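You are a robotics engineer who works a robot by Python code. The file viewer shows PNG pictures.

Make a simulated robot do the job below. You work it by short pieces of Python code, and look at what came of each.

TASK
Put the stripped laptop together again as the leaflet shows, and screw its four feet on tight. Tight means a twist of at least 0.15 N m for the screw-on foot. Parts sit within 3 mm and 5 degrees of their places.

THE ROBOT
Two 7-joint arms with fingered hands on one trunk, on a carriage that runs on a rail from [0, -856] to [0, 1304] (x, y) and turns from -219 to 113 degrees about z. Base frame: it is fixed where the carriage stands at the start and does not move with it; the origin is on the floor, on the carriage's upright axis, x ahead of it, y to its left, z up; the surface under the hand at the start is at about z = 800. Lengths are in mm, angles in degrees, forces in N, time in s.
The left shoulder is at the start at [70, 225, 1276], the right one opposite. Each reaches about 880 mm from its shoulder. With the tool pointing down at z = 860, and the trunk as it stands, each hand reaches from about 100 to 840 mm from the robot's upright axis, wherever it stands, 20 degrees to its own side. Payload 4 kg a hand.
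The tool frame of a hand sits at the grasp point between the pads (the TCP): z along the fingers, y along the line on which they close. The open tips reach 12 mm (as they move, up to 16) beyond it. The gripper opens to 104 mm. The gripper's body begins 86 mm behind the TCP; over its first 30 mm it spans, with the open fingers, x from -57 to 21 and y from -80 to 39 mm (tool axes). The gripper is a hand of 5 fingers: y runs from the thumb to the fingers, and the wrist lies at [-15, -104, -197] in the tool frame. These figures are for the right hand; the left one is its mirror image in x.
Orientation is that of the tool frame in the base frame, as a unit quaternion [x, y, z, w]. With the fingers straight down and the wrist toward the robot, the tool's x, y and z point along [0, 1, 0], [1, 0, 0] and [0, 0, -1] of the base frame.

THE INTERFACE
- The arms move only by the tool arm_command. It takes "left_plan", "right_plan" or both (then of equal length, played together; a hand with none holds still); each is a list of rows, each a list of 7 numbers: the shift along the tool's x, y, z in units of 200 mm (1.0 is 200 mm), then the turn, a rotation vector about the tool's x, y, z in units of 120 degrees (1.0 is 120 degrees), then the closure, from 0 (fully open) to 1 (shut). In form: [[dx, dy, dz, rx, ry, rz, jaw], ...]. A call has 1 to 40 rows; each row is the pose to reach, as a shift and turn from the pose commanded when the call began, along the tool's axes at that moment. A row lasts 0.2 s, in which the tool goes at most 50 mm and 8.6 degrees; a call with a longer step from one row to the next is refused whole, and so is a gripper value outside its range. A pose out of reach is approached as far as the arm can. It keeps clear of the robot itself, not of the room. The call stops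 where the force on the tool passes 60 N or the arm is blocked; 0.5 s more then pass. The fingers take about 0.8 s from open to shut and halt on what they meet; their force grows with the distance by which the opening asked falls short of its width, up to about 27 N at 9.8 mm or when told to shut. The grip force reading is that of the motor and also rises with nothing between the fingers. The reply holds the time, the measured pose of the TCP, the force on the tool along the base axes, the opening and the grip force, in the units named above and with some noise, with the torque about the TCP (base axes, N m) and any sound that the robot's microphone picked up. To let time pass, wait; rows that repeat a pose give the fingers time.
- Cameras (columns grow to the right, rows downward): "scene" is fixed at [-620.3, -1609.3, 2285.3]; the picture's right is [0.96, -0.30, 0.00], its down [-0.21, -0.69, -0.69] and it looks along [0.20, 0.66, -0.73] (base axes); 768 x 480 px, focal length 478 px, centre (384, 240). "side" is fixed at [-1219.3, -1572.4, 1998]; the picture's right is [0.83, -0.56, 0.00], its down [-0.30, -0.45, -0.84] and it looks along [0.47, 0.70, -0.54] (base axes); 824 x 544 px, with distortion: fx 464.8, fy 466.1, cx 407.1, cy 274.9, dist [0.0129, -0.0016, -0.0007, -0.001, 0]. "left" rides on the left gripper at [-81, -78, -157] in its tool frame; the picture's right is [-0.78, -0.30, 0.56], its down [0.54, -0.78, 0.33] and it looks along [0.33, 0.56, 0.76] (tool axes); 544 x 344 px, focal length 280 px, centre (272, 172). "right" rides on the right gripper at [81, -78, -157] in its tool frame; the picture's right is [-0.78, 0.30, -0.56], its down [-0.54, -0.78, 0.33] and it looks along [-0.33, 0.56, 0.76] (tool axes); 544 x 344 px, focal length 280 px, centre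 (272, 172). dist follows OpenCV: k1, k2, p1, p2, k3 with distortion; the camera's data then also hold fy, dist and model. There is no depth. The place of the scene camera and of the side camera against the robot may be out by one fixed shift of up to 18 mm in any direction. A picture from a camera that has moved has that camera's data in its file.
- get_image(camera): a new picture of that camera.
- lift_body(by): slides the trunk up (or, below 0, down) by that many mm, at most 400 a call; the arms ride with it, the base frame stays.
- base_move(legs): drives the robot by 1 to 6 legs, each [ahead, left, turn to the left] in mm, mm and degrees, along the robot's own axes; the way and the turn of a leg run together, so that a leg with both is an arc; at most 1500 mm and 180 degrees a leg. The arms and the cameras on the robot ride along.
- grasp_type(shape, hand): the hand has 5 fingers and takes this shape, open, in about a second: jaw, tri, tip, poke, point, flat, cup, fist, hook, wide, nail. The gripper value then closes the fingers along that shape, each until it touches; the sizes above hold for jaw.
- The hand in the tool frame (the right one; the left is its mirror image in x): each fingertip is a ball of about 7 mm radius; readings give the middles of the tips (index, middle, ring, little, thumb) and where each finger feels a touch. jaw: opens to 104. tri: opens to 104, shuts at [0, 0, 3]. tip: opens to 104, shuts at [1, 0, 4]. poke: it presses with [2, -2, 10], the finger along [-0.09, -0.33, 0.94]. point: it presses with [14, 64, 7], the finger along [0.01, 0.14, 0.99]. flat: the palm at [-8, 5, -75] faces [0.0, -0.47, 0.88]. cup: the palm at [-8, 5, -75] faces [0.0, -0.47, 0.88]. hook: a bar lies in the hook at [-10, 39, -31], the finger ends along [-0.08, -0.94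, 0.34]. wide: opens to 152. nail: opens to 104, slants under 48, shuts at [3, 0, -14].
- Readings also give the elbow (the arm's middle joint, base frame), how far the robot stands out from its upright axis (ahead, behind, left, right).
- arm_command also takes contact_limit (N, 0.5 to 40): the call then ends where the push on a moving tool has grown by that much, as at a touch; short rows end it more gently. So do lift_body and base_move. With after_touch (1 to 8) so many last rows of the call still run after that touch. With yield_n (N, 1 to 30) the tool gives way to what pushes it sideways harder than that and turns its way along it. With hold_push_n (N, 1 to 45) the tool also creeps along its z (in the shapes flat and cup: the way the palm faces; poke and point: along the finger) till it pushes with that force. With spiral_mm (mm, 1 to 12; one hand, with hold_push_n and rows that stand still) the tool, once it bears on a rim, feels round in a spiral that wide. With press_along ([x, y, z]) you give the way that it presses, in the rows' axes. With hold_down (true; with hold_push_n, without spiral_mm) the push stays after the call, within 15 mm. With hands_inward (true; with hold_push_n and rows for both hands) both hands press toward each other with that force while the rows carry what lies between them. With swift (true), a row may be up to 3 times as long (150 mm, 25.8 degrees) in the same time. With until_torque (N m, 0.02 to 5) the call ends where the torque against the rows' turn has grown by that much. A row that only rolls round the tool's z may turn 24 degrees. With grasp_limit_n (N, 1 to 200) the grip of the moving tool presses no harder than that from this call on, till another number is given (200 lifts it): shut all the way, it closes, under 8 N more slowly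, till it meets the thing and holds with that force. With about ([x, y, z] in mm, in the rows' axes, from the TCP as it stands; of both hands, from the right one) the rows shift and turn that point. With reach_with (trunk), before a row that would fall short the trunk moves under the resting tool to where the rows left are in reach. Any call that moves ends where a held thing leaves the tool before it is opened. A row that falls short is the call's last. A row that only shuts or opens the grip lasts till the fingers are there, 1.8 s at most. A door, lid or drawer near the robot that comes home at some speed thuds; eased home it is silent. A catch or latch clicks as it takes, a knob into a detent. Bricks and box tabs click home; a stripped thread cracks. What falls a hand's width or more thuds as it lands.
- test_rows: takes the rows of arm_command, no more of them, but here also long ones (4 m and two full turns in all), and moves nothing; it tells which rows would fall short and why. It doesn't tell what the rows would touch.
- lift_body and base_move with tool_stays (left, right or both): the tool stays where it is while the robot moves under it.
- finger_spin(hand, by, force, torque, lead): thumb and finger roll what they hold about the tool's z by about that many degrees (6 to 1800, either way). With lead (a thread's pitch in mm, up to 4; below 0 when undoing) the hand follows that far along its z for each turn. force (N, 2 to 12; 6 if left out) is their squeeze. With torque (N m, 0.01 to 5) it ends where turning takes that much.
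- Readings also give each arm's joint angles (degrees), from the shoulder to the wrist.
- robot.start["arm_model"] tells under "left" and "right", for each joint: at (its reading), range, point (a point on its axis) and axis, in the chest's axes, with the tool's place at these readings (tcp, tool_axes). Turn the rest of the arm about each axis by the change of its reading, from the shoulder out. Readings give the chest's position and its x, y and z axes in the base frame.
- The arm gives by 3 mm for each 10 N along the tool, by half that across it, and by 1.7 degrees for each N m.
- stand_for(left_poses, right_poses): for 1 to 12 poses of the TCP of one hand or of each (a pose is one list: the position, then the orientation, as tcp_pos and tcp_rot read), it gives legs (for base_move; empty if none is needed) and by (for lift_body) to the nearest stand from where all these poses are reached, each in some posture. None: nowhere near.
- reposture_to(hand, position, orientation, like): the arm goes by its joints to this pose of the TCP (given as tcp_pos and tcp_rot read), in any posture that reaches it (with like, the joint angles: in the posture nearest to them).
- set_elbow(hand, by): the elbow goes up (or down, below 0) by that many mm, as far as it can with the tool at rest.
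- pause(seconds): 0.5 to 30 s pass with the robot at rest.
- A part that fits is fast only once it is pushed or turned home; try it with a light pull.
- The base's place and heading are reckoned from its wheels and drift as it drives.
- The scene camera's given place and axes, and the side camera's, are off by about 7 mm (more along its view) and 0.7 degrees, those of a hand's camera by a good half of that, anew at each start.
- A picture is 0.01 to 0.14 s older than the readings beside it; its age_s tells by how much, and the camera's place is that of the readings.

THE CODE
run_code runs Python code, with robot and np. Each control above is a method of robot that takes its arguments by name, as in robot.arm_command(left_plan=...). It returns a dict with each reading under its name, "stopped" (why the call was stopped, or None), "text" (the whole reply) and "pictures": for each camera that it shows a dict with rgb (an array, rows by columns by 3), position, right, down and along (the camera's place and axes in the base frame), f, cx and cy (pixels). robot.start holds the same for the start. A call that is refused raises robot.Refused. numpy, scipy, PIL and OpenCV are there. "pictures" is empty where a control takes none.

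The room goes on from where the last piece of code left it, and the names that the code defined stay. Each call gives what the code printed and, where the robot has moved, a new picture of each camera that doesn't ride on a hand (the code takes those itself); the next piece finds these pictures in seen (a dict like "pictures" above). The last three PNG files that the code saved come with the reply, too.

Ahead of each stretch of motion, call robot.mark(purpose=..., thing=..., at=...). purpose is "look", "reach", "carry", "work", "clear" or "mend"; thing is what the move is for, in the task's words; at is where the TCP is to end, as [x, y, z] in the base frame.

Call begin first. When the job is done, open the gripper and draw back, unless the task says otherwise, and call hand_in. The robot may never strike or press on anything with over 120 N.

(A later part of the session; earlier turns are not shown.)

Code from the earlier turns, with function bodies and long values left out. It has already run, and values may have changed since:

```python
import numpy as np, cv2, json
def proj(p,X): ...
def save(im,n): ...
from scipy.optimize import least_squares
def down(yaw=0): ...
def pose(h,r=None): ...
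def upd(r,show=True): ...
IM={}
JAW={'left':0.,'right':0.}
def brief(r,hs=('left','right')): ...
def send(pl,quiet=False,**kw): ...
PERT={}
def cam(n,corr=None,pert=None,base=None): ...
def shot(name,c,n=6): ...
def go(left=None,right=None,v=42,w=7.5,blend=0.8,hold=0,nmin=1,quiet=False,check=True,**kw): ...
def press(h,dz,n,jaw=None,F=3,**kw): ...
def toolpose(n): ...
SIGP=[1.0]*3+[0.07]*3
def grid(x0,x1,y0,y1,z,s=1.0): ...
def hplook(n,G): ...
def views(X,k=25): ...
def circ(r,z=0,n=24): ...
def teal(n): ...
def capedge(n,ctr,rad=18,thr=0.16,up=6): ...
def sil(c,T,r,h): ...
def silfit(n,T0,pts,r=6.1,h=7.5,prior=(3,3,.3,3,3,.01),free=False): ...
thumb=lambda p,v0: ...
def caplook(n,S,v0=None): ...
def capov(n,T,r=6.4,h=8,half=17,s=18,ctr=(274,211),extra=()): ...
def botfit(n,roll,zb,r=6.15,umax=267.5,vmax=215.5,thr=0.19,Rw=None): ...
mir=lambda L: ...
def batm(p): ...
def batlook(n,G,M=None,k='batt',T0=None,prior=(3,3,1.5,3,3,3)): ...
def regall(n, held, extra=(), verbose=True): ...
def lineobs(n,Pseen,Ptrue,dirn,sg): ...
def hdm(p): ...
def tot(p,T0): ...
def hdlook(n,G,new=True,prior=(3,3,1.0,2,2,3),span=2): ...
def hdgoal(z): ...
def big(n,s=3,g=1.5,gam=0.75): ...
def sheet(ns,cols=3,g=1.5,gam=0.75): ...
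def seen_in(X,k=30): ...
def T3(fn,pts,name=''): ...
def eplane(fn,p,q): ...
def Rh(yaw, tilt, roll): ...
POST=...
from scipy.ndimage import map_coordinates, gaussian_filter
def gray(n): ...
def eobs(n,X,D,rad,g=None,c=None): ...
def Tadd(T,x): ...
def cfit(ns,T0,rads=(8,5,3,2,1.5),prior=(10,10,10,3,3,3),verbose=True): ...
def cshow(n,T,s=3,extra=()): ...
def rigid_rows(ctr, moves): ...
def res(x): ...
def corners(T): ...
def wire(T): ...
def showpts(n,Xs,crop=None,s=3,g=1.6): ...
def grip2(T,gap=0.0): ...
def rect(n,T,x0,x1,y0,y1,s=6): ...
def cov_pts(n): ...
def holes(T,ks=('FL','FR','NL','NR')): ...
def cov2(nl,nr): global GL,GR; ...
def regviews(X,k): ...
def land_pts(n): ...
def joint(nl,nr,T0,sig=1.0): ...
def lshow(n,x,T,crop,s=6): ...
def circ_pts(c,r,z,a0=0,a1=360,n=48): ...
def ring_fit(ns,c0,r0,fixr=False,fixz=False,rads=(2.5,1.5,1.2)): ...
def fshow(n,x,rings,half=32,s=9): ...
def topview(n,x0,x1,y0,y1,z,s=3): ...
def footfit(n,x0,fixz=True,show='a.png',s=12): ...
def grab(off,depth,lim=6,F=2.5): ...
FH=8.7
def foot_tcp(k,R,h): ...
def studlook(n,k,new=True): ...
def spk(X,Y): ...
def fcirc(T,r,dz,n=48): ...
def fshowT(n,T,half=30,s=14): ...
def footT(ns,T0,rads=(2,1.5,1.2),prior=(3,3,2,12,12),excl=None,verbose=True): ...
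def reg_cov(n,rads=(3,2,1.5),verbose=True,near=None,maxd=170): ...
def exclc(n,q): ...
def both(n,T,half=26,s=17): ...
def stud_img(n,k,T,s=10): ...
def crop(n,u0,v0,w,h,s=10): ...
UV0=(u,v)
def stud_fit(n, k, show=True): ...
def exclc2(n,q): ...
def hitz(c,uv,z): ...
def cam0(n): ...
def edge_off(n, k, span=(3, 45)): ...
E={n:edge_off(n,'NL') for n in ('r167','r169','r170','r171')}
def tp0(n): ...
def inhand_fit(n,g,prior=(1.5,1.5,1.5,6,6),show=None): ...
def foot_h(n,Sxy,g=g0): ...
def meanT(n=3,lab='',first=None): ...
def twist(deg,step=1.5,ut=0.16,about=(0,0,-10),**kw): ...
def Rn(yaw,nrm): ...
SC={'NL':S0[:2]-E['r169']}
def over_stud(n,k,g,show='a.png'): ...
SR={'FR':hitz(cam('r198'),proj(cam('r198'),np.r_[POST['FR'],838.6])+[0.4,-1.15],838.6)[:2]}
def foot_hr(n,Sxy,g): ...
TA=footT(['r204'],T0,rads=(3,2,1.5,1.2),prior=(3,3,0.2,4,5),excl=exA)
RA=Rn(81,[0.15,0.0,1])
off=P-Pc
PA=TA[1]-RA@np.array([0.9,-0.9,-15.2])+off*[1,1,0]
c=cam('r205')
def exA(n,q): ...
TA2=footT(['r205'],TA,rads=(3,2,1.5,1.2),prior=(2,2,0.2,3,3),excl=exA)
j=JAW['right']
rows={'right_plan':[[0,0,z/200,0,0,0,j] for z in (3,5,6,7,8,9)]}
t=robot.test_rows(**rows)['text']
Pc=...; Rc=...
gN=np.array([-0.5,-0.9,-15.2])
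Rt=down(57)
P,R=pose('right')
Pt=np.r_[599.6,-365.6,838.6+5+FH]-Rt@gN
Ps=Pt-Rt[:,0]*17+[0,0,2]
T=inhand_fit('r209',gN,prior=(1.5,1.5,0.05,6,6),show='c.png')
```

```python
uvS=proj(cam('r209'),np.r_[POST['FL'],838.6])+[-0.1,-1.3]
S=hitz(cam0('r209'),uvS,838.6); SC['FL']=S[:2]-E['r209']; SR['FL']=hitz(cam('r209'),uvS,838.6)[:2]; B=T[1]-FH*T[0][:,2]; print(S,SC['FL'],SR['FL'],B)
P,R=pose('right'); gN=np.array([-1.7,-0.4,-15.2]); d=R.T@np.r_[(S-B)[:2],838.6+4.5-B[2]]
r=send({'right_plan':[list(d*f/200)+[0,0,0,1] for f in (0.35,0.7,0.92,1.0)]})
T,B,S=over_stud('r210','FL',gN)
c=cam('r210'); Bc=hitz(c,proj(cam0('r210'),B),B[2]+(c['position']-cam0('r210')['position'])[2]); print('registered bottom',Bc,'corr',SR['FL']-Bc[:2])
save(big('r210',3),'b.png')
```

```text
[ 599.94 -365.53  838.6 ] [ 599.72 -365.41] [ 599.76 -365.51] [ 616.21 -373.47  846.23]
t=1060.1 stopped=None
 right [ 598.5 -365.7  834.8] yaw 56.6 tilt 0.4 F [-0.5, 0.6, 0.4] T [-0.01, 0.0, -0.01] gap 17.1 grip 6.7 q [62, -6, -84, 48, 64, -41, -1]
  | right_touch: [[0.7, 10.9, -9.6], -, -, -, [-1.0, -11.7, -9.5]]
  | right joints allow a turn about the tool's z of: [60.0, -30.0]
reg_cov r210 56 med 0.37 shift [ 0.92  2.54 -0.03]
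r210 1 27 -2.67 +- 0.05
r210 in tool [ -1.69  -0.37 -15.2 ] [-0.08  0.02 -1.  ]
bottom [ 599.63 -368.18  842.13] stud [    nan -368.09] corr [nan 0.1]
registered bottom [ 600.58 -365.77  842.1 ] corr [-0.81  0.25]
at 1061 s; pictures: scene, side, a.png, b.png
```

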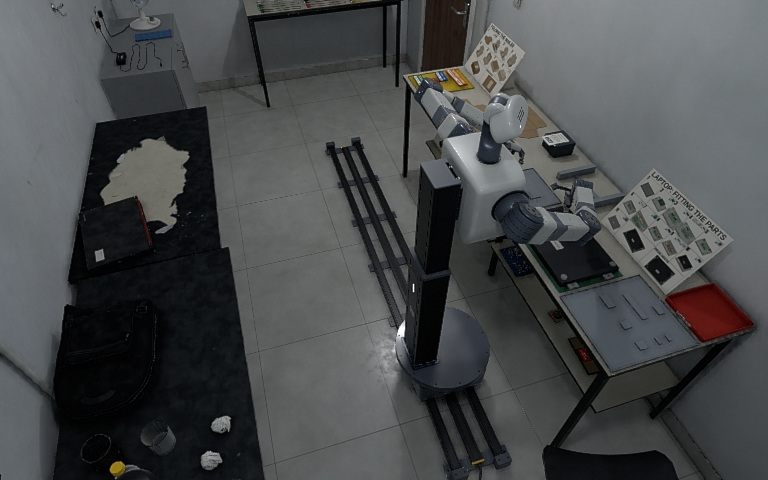

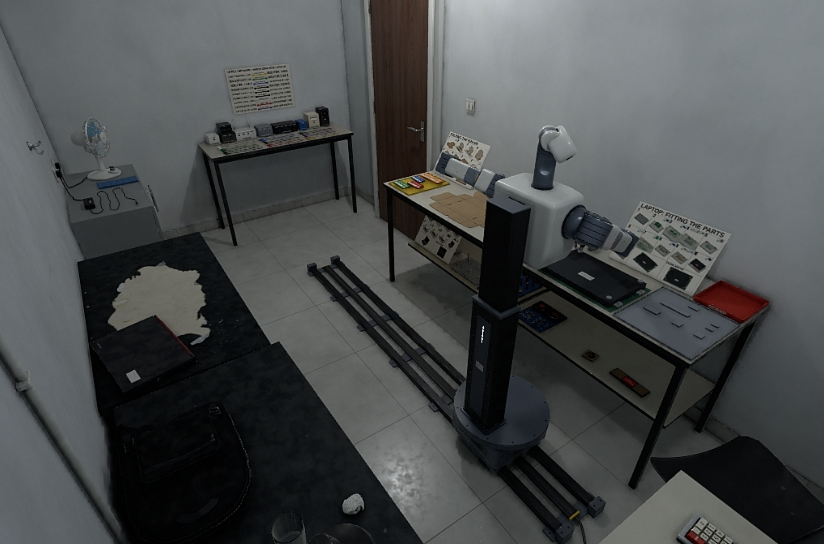

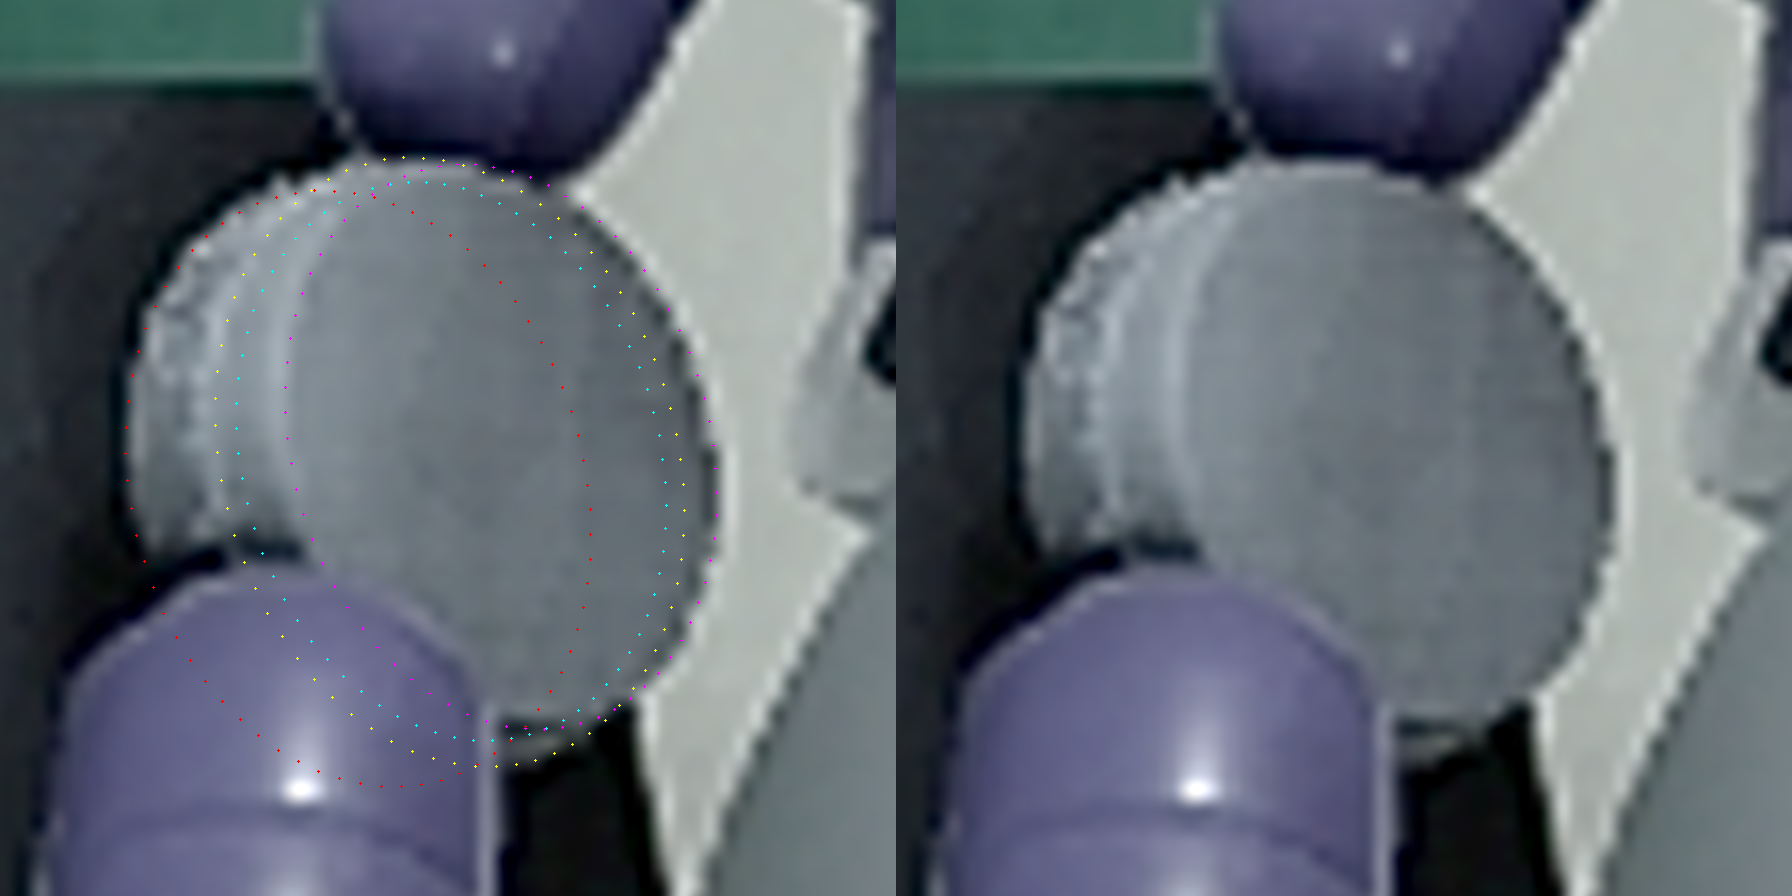

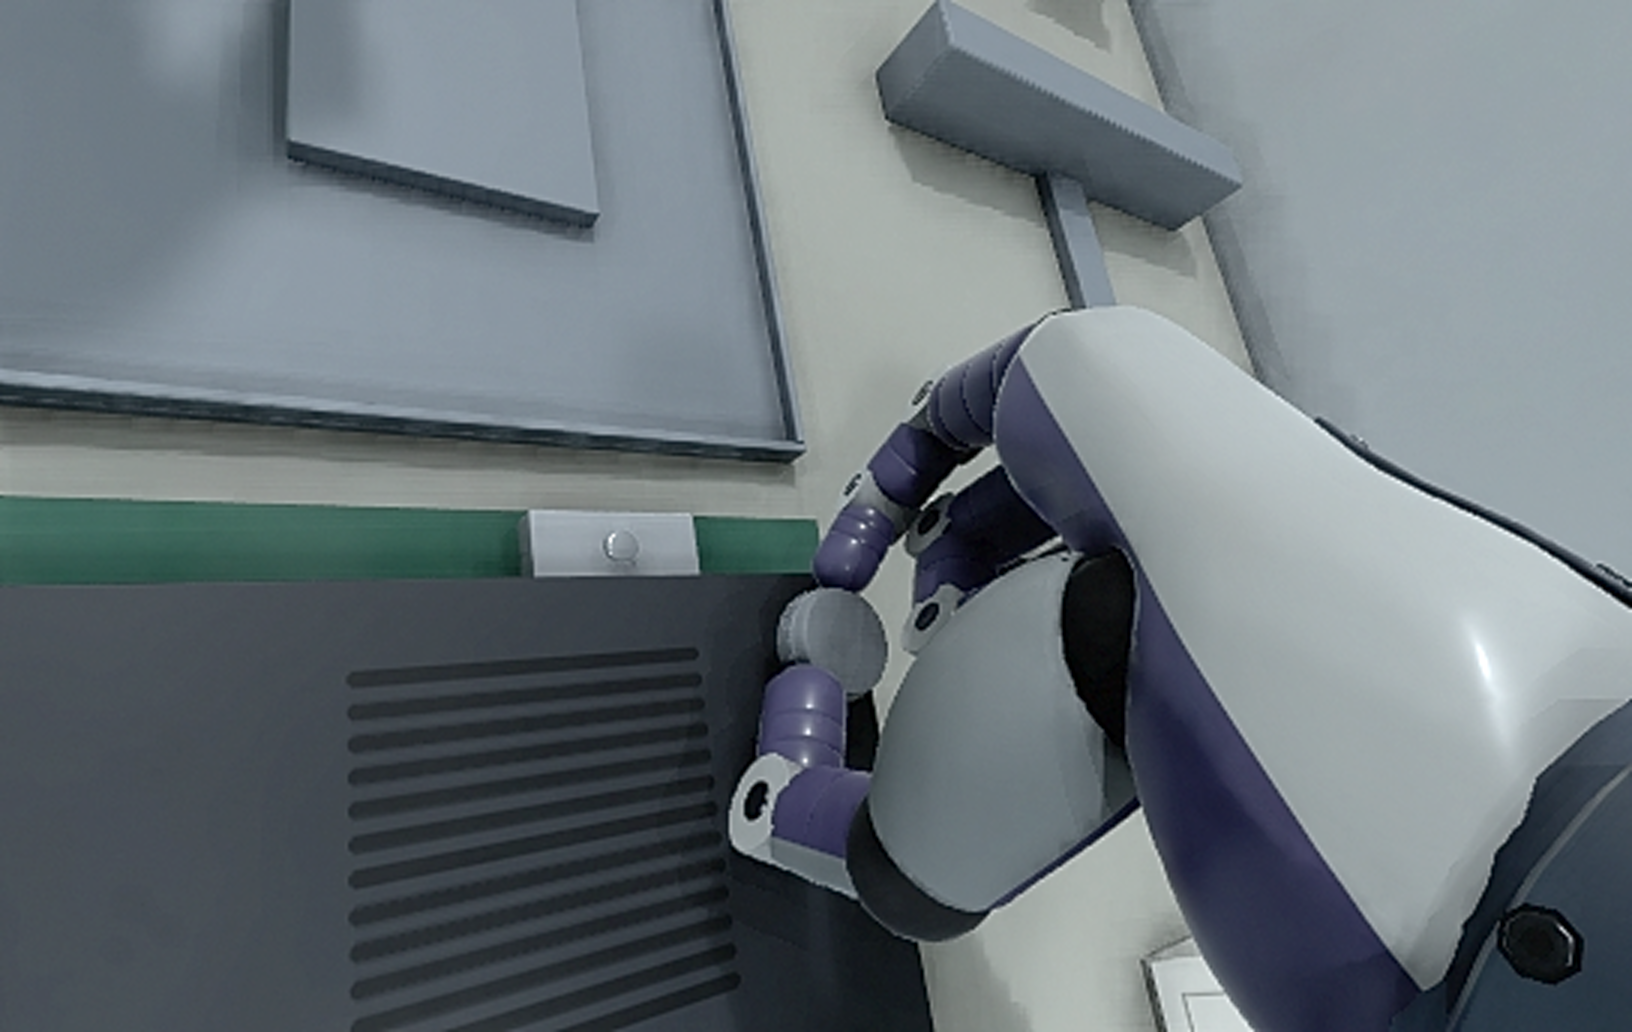

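```python
def rel_reg(n0,n1,box=(505,590,-425,-342)):
    c0=cam0(n0); g0_=cv2.GaussianBlur(gray(n0).astype(np.float32),(0,0),0.8); g1_=cv2.GaussianBlur(gray(n1).astype(np.float32),(0,0),0.8)
    hp=lambda g:g-cv2.GaussianBlur(g,(0,0),4); g0_,g1_=hp(g0_),hp(g1_)
    xs,ys=np.meshgrid(np.arange(box[0],box[1],0.6),np.arange(box[2],box[3],0.6)); X=np.c_[xs.ravel(),ys.ravel(),np.full(xs.size,834.)]
    X=X[X[:,1]<-352]; u0=proj(c0,X); u1=proj(cam(n1),X); keep=(u1[:,0]<238)&(u0[:,0]<225); X=X[keep]; u0=u0[keep]
    a=map_coordinates(g0_,[u0[:,1],u0[:,0]],order=1); a/=a.std()
    x0=PERT[n1]-PERT[n0]
    def res(x):
        u=proj(cam(n1,pert=x),X); b=map_coordinates(g1_,[u[:,1],u[:,0]],order=1); return np.r_[(a-b/b.std())*0.3,x/SIGP]
    s=least_squares(res,x0,x_scale=SIGP,diff_step=None); print('rms',np.sqrt(np.mean(s.fun[:-6]**2))/0.3,s.x.round(3),x0.round(3)); return cam(n1,pert=s.x)
print(SIGP)
c1=rel_reg('r209','r210'); c10=cam0('r210'); dz=(c1['position']-c10['position'])[2]
Bc=hitz(c1,proj(c10,B),B[2]+dz); S209=hitz(cam0('r209'),uvS,838.6); print('bottom in r209 frame',Bc,'stud',S209,'corr',(S209-Bc)[:2])
```

```text
[1.0, 1.0, 1.0, 0.07, 0.07, 0.07]
rms 0.22005449086198056 [ 0.52 -2.35  0.43  0.04 -0.02 -0.02] [ 0.53 -2.31  0.52  0.01  0.01  0.  ]
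bottom in r209 frame [ 600.24 -365.81  842.85] stud [ 599.94 -365.53  838.6 ] corr [-0.3   0.27]
at 1061 s; pictures: none, as the robot has not moved
```

```python
P,R=pose('right'); d=R.T@np.array([-0.45,0.25,0])
r=send({'right_plan':[[d[0]/200,d[1]/200,z/200,0,0,0,1] for z in (1.5,2.5,3.5,4.5,5.5,6.5,7.5)]},contact_limit=1.5)
F,Tq=meanT(1,'on stud',r)
shot('r211','right',4); reg_cov('r211'); T=inhand_fit('r211',gN,prior=(1.5,1.5,0.05,6,6),show='a.png')
def foot_hv(n,g=gN):
    c1=rel_reg('r209',n); T=inhand_fit(n,g,prior=(1.5,1.5,0.05,3,3)); uv=proj(cam0(n),T[1]); C=c1['position']; d=hitz(c1,uv,845)-C; Sxy=S209[:2]
    t=((Sxy-C[:2])@d[:2])/(d[:2]@d[:2]); X=C+t*d; Pc,Rc=tp0(n); Pc=Pc+c1['position']-cam0(n)['position']; print('  top z %.2f  gap %.2f  miss %s in tool %s tcp %s'%(X[2],X[2]-842.7,(X[:2]-Sxy).round(2),(Rc.T@(X-Pc)).round(2),Pc.round(2))); return X,Rc.T@(X-Pc),Pc
foot_hv('r211')
```

```text
t=1064.6 stopped=stopped in row 6 (right hand): the force on the tool changed by as much as was asked; the commanded pose now lies on the row's line, as far along as the tool got
 right [ 597.7 -363.9  830.2] yaw 56.8 tilt 0.6 F [1.3, 2.3, 0.5] T [-0.06, 0.01, 0.0] gap 16.4 grip 6.9 q [61, -6, -84, 48, 64, -41, -1]
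  | right_touch: [[-0.1, 11.4, -7.3], -, -, -, [-1.1, -11.5, -8.0]]
  | right joints allow a turn about the tool's z of: [60.0, -30.0]
  | stopped in row 6 (right hand): the force on the tool changed by as much as was asked; the commanded pose now lies on the row's line, as far along as the tool got
on stud F [0.2  1.63 0.66] T [-0.04  0.01 -0.01] Tz [ 0.   -0.01] tcp [597.7, -364.0, 830.2] yaw 56.8 grip 7.2 [[-0.8, 10.9, -7.6], None, None, None, [-0.4, -11.8, -7.4]] [[2.9, 15.0, -13.4], [3.1, -16.8, -15.1]]
reg_cov r211 53 med 0.42 shift [ 0.75  0.37 -0.8 ]
r211 in tool [ -1.54  -1.22 -15.19] [ 0.04  0.01 -1.  ]
rms 0.2668296750616378 [ 0.33 -0.04  0.43  0.03  0.04 -0.01] [ 0.34 -0.01  0.41 -0.02  0.01 -0.01]
r211 in tool [ -1.54  -1.24 -15.19] [ 0.04  0.01 -1.  ]
  top z 845.70  gap 3.00  miss [-0.04  0.18] in tool [ -2.26  -0.46 -14.1 ] tcp [ 598.16 -363.86  831.6 ]
at 1066 s; pictures: scene, side, a.png
```

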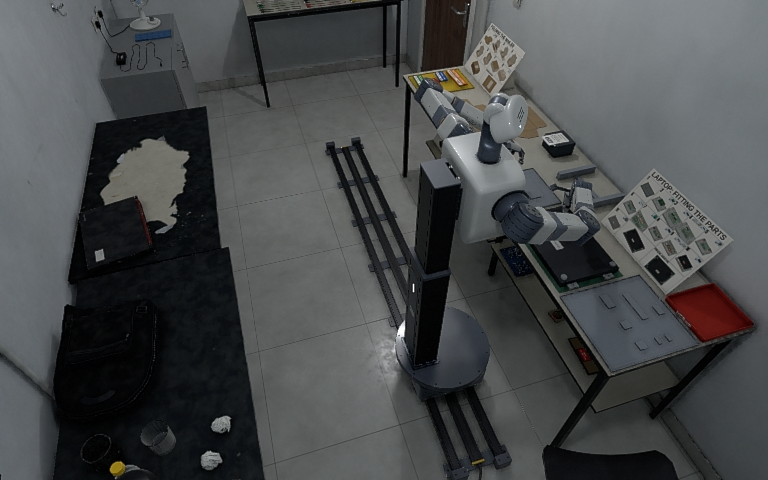

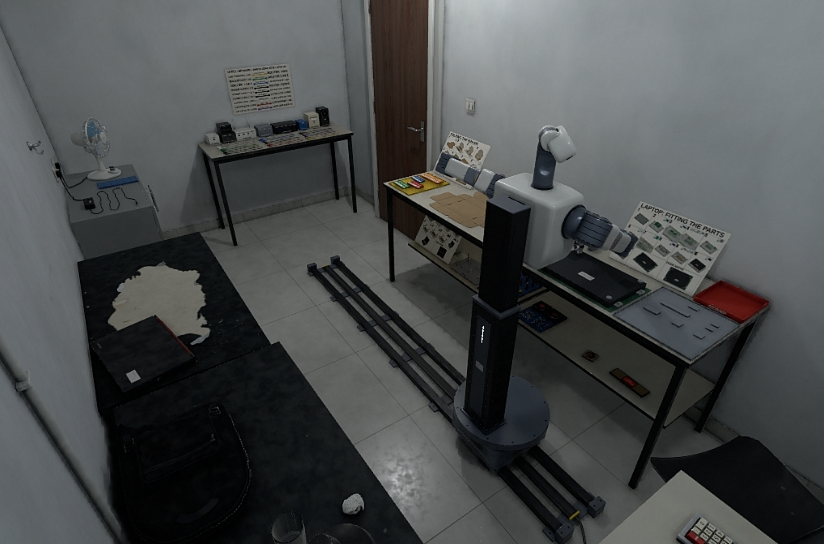

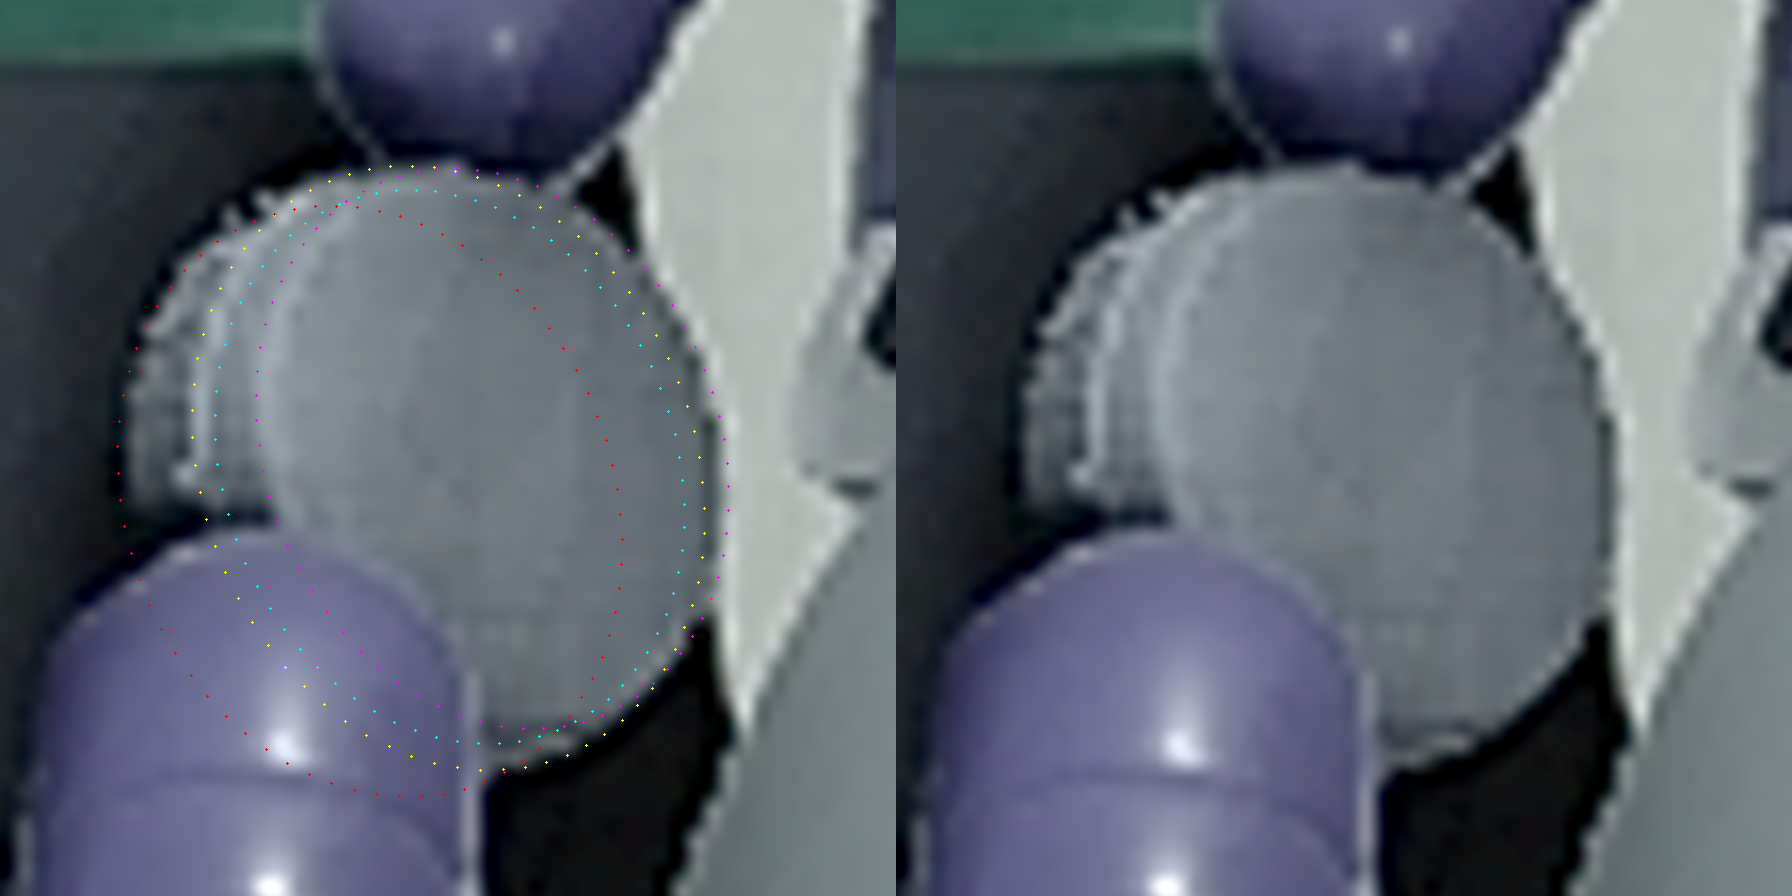

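```python
P,R=pose('right'); robot.mark(purpose='work',thing='screw-on foot',at=(P+R@[-2.7,0.3,3.3]).round(1).tolist())
r=send({'right_plan':[[0,0,0,0,0,0,0.72],[-2.7/200,0.3/200,1.8/200,0,0,0,0.72]]})
r=robot.finger_spin(hand='right',by=1000,force=7,lead=0.55); upd(r,False); brief(r,['right']); print(r['right_fingertips'])
r=robot.pause(seconds=0.5); upd(r,False)
shot('r212','right',5); reg_cov('r212'); X,g,Pc=foot_hv('r212',np.array([0.6,-0.9,-15.]))
T=inhand_fit('r212',g,prior=(1.5,1.5,0.05,6,6),show='a.png')
```

```text
t=1068.0 stopped=None
 right [ 601.8 -366.1  828.9] yaw 56.8 tilt 0.6 F [0.8, 0.2, -0.1] T [-0.02, 0.02, 0.0] gap 29.2 grip 0.0 q [61, -6, -84, 47, 64, -40, -2]
  | right joints allow a turn about the tool's z of: [60.0, -20.0]
t=1125.8 stopped=None
 right [ 600.8 -368.   826.2] yaw 56.8 tilt 0.3 F [0.5, 0.6, -0.5] T [-0.02, 0.01, 0.02] gap 24.4 grip 0.0 q [61, -6, -84, 46, 64, -40, -3]
  | left_mean force: [-0.07, 0.07, -0.2]
  | right_mean force: [0.36, -0.26, 0.85]
  | fingers rolled: 999.0
  | strokes: 28
[[8.7, 20.4, -13.5], [-9.3, -1.9, -51.1], [-24.6, -6.1, -59.1], [-37.0, -6.4, -64.8], [-3.5, -20.2, -14.4]]
reg_cov r212 53 med 0.34 shift [ 0.38  0.93 -0.71]
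rms 0.31464541794349926 [ 0.13 -0.55  0.51  0.08  0.14 -0.02] [-0.01 -0.58  0.28 -0.01 -0.   -0.  ]
r212 in tool [  1.18  -0.38 -15.  ] [ 0.06 -0.01 -1.  ]
  top z 844.32  gap 1.62  miss [-0.05  0.21] in tool [  1.24  -0.34 -15.79] tcp [ 601.03 -365.8   828.53]
r212 in tool [  1.56  -0.8  -15.78] [ 0.06 -0.   -1.  ]
at 1128 s; pictures: scene, side, a.png
```

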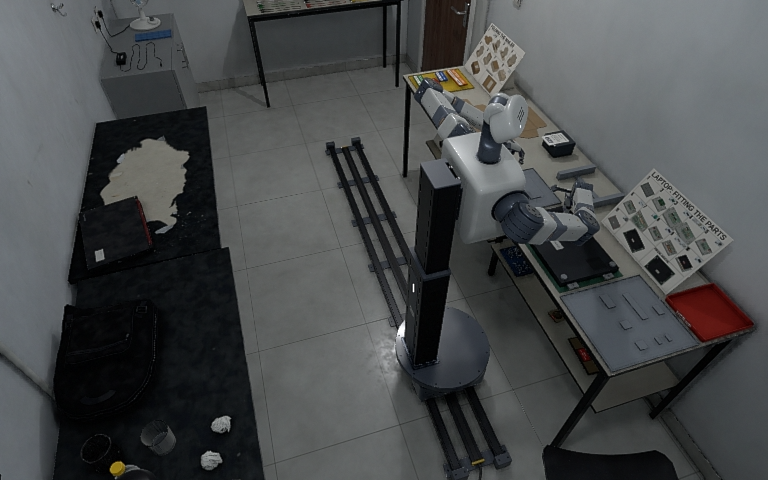

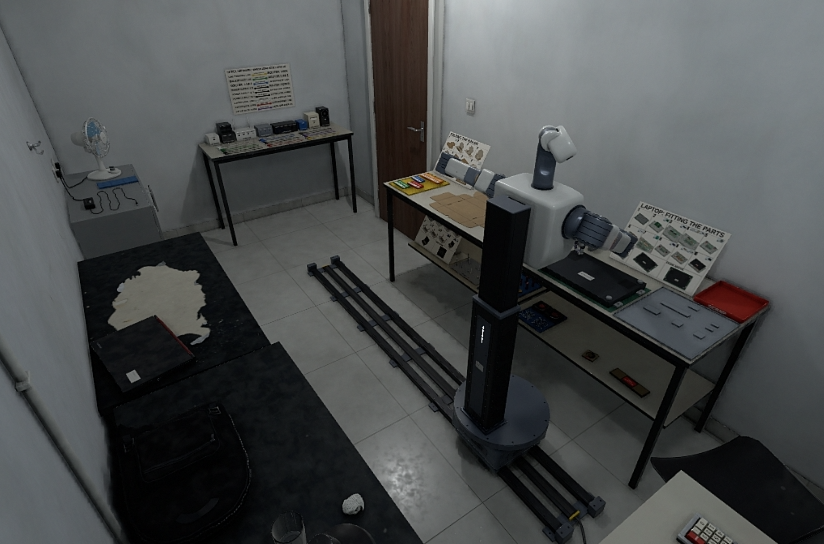

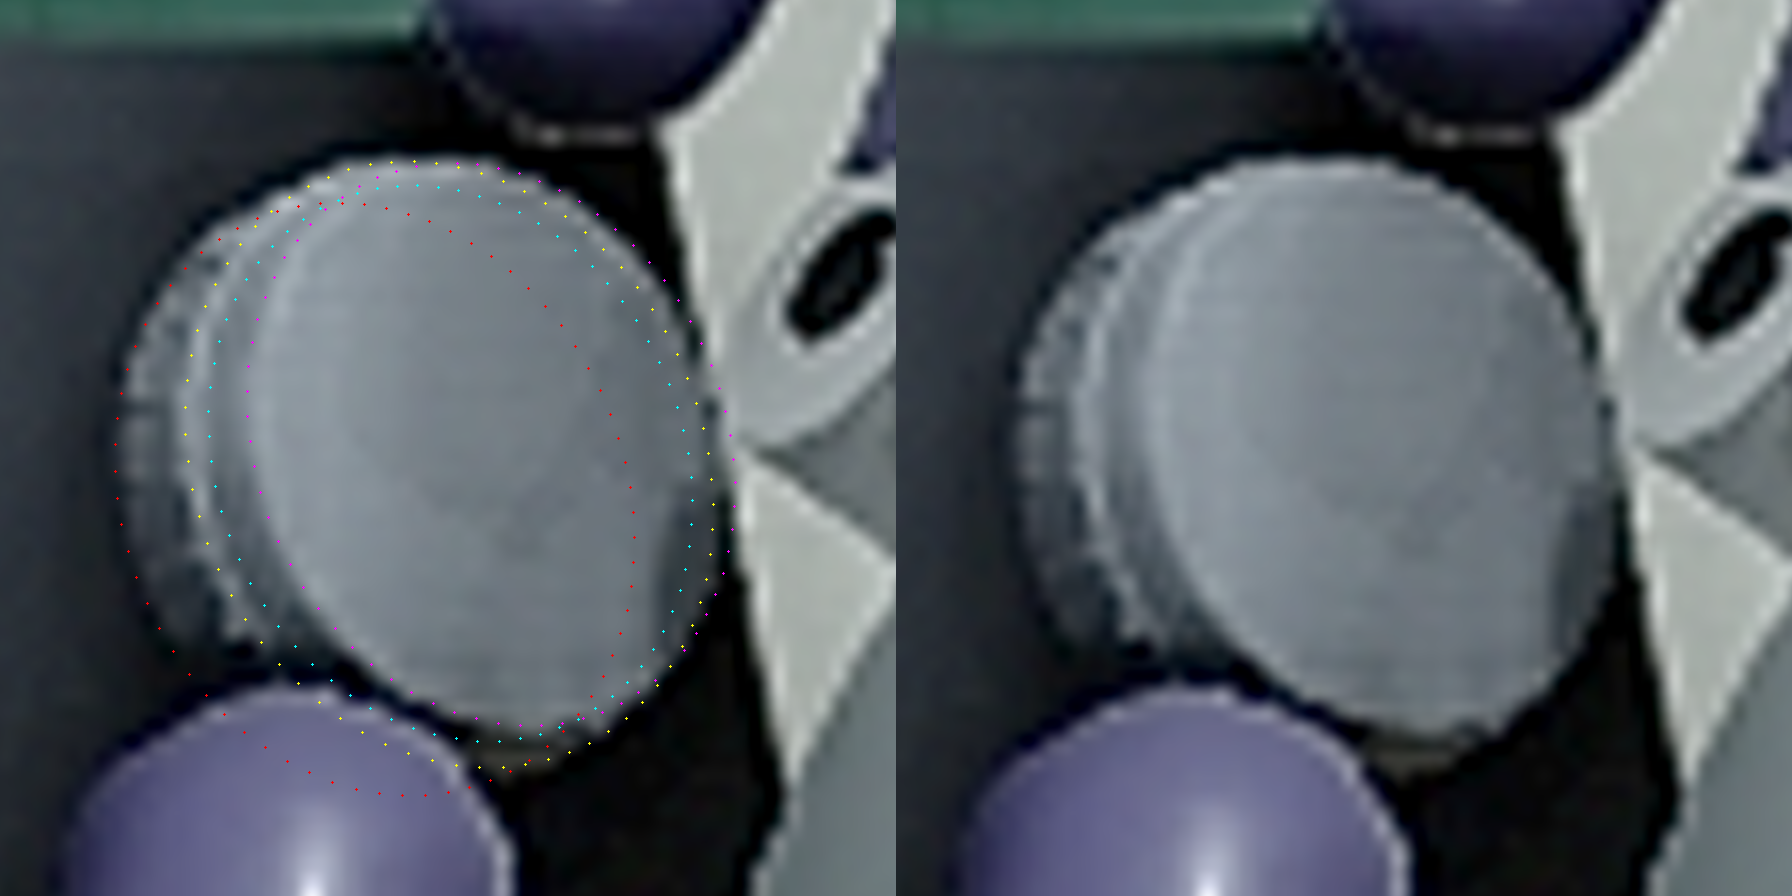

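```python
for n,g_ in (('r211',gN),('r212',np.array([0.9,-0.6,-15.]))):
    foot_hr(n,SR['FL'],g_)
def local_edges(n,segs):
    c=cam0(n); cr=cam(n); out=[]
    for ax,X in segs:
        D=np.array([0,1.,0]) if ax==0 else np.array([1.,0,0]); q,nn,ok=eobs(n,X,np.tile(D,(len(X),1)),2.0,c=cr); Hh=np.array([hitz(c,a,834) for a in q]); out.append(np.median(Hh[:,ax])); print(n,ax,Hh[:,ax].round(2))
    return np.array(out)
segL=(1,np.c_[np.arange(580,604,3.),np.full(8,-346.6),np.full(8,834.)])
e209=local_edges('r209',[(0,np.c_[np.full(5,618.6),np.arange(-358,-348,2.),np.full(5,834.)]),segL])
e211=local_edges('r211',[(0,np.c_[np.full(4,618.6),np.array([-381,-383,-385,-387.]),np.full(4,834.)]),segL])
e212=local_edges('r212',[(0,np.c_[np.full(6,618.6),np.array([-353,-355,-357,-380,-382,-384.]),np.full(6,834.)]),segL])
foot_h('r211',S209[:2]+e211-e209,g=gN); foot_h('r212',S209[:2]+e212-e209,g=np.array([0.9,-0.6,-15.]))
```

```text
r211 in tool [ -1.79  -1.38 -15.19] [ 0. -0. -1.]
  top z 845.41  gap 2.71  miss [ 0.03 -0.16] in tool [ -2.18  -0.99 -14.49] tcp [ 598.4 -363.8  830.9]
r212 in tool [  1.15  -0.38 -15.  ] [ 0.02 -0.01 -1.  ]
  top z 843.21  gap 0.51  miss [-0.05  0.2 ] in tool [  1.29  -0.53 -15.27] tcp [ 601.01 -365.67  827.93]
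r209 0 [618.6  618.8  618.64 618.75 618.77]
r209 1 [-346.66 -346.15 -346.31 -346.76 -346.74 -346.7  -346.66 -346.64]
r211 0 [618.61 618.33 617.85 618.98]
r211 1 [-346.87 -346.82 -346.73 -346.81 -346.88 -346.85 -346.63 -346.55]
r212 0 [618.51 618.49 618.52 618.23 616.96 618.31]
r212 1 [-347.24 -346.18 -347.05 -347.42 -347.35 -347.37 -347.33 -347.17]
r211 in tool [ -1.79  -1.38 -15.19] [ 0. -0. -1.]
  top z 845.41  gap 2.71  miss [ 0.01 -0.03]
r212 in tool [  1.15  -0.38 -15.  ] [ 0.02 -0.01 -1.  ]
  top z 843.66  gap 0.96  miss [-0.03  0.12]
at 1128 s; pictures: none, as the robot has not moved
```

```python
r=robot.finger_spin(hand='right',by=480,force=7,torque=0.1,lead=0.2); upd(r,False); brief(r,['right']); print(r['right_fingertips'])
r=robot.pause(seconds=0.5); upd(r,False)
shot('r213','right',5); reg_cov('r213'); X=foot_hr('r213',SR['FL'],np.array([0.9,-0.6,-15.]))
T=inhand_fit('r213',np.array([0.9,-0.6,-15.]),prior=(1.5,1.5,0.05,6,6),show='a.png')
```

```text
t=1178.1 stopped=the twist at the wrist rose to the torque asked for
 right [ 599.9 -365.7  831.1] yaw 19.1 tilt 0.6 F [0.5, 0.0, 0.4] T [0.0, 0.03, 0.0] gap 27.1 grip 0.1 q [58, -9, -83, 53, 27, -56, 56]
  | left_mean force: [0.13, -0.26, -0.01]
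  | right_mean force: [-0.05, -0.05, -0.08]
  | fingers rolled: 396.0
  | strokes: 14
  | stopped: the twist at the wrist rose to the torque asked for
[[1.3, 21.2, -13.7], [-7.8, -2.6, -46.9], [-25.7, -7.2, -55.9], [-36.0, -7.9, -61.8], [1.6, -20.8, -14.9]]
reg_cov r213 57 med 0.18 shift [ 2.39  0.47 -1.79]
r213 in tool [  1.85  -2.68 -14.97] [-0. -0. -1.]
  top z 844.21  gap 1.51  miss [-0.03 -0.07] in tool [  1.15  -1.96 -13.68] tcp [ 601.81 -366.05  830.51]
r213 in tool [  1.84  -2.79 -14.97] [-0.01 -0.02 -1.  ]
at 1180 s; pictures: scene, side, a.png
```

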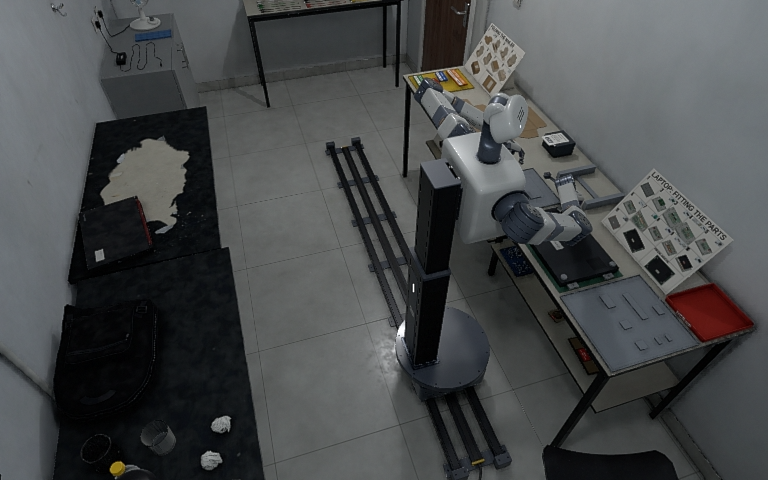

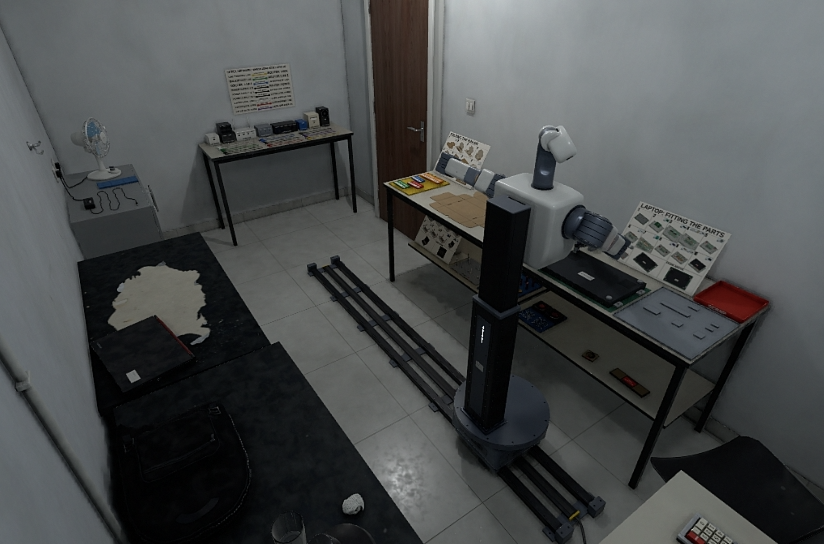

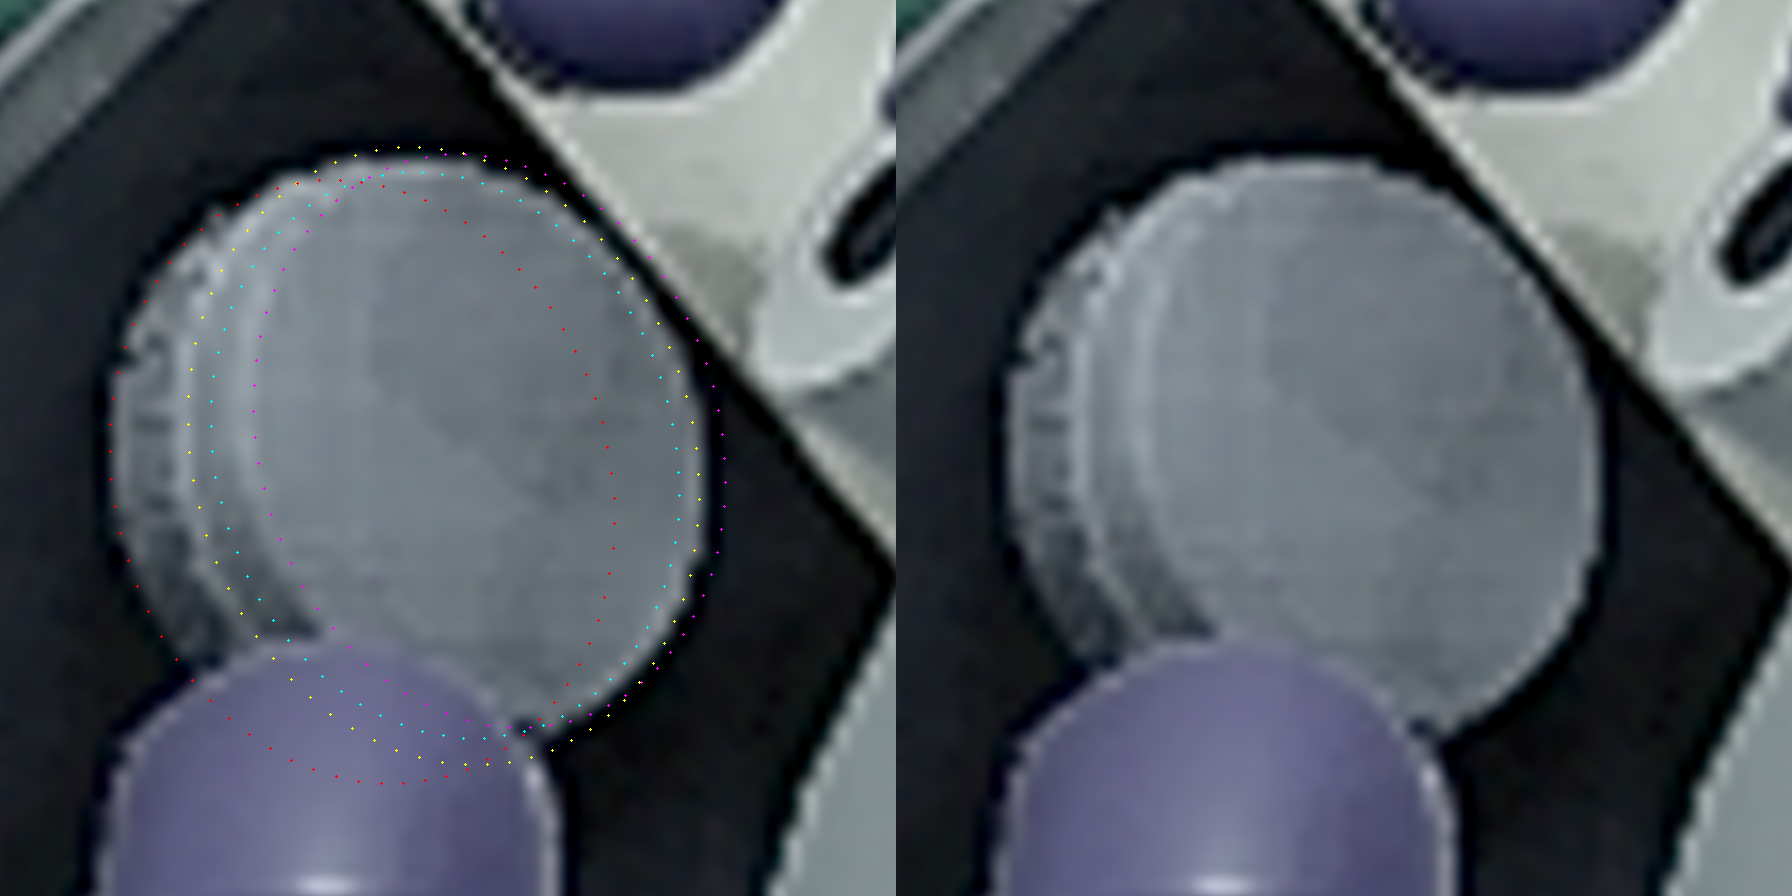

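```python
P,R=pose('right'); ax=P+R@np.array([1.05,-1.75,0]); Rt=down(48); Pt=ax-Rt@np.array([0.6,-0.7,0]); Pt[2]=P[2]-2.6
robot.mark(purpose='work',thing='screw-on foot',at=Pt.round(1).tolist())
r=go(right=[(P,down(26),0.66,3),(Pt+[0,0,1.5],down(42),0.66,3),(Pt,Rt,0.68,3)])
shot('r214','right',3); T=inhand_fit('r214',np.array([0.6,-0.7,-14.8]),prior=(1.5,1.5,0.05,3,3),show='a.png'); reg_cov('r214'); X=foot_hr('r214',SR['FL'],np.array([0.6,-0.7,-14.8]))
```

```text
t=1182.0 stopped=None
 right [ 600.  -366.1  829.9] yaw 47.8 tilt 0.2 F [1.0, 0.0, 0.9] T [-0.02, 0.01, -0.02] gap 34.2 grip 0.1 q [60, -6, -85, 51, 52, -42, 16]
  | right joints allow a turn about the tool's z of: [50.0, -30.0]
r214 in tool [  1.34  -1.17 -14.79] [ 0.07  0.01 -1.  ]
reg_cov r214 52 med 0.34 shift [ 0.64  0.75 -1.35]
r214 in tool [  1.33  -1.28 -14.79] [ 0.01 -0.   -1.  ]
  top z 841.70  gap -1.00  miss [-0.01  0.16] in tool [  0.3   -0.22 -12.89] tcp [ 600.06 -365.42  828.81]
at 1183 s; pictures: scene, side, a.png
```

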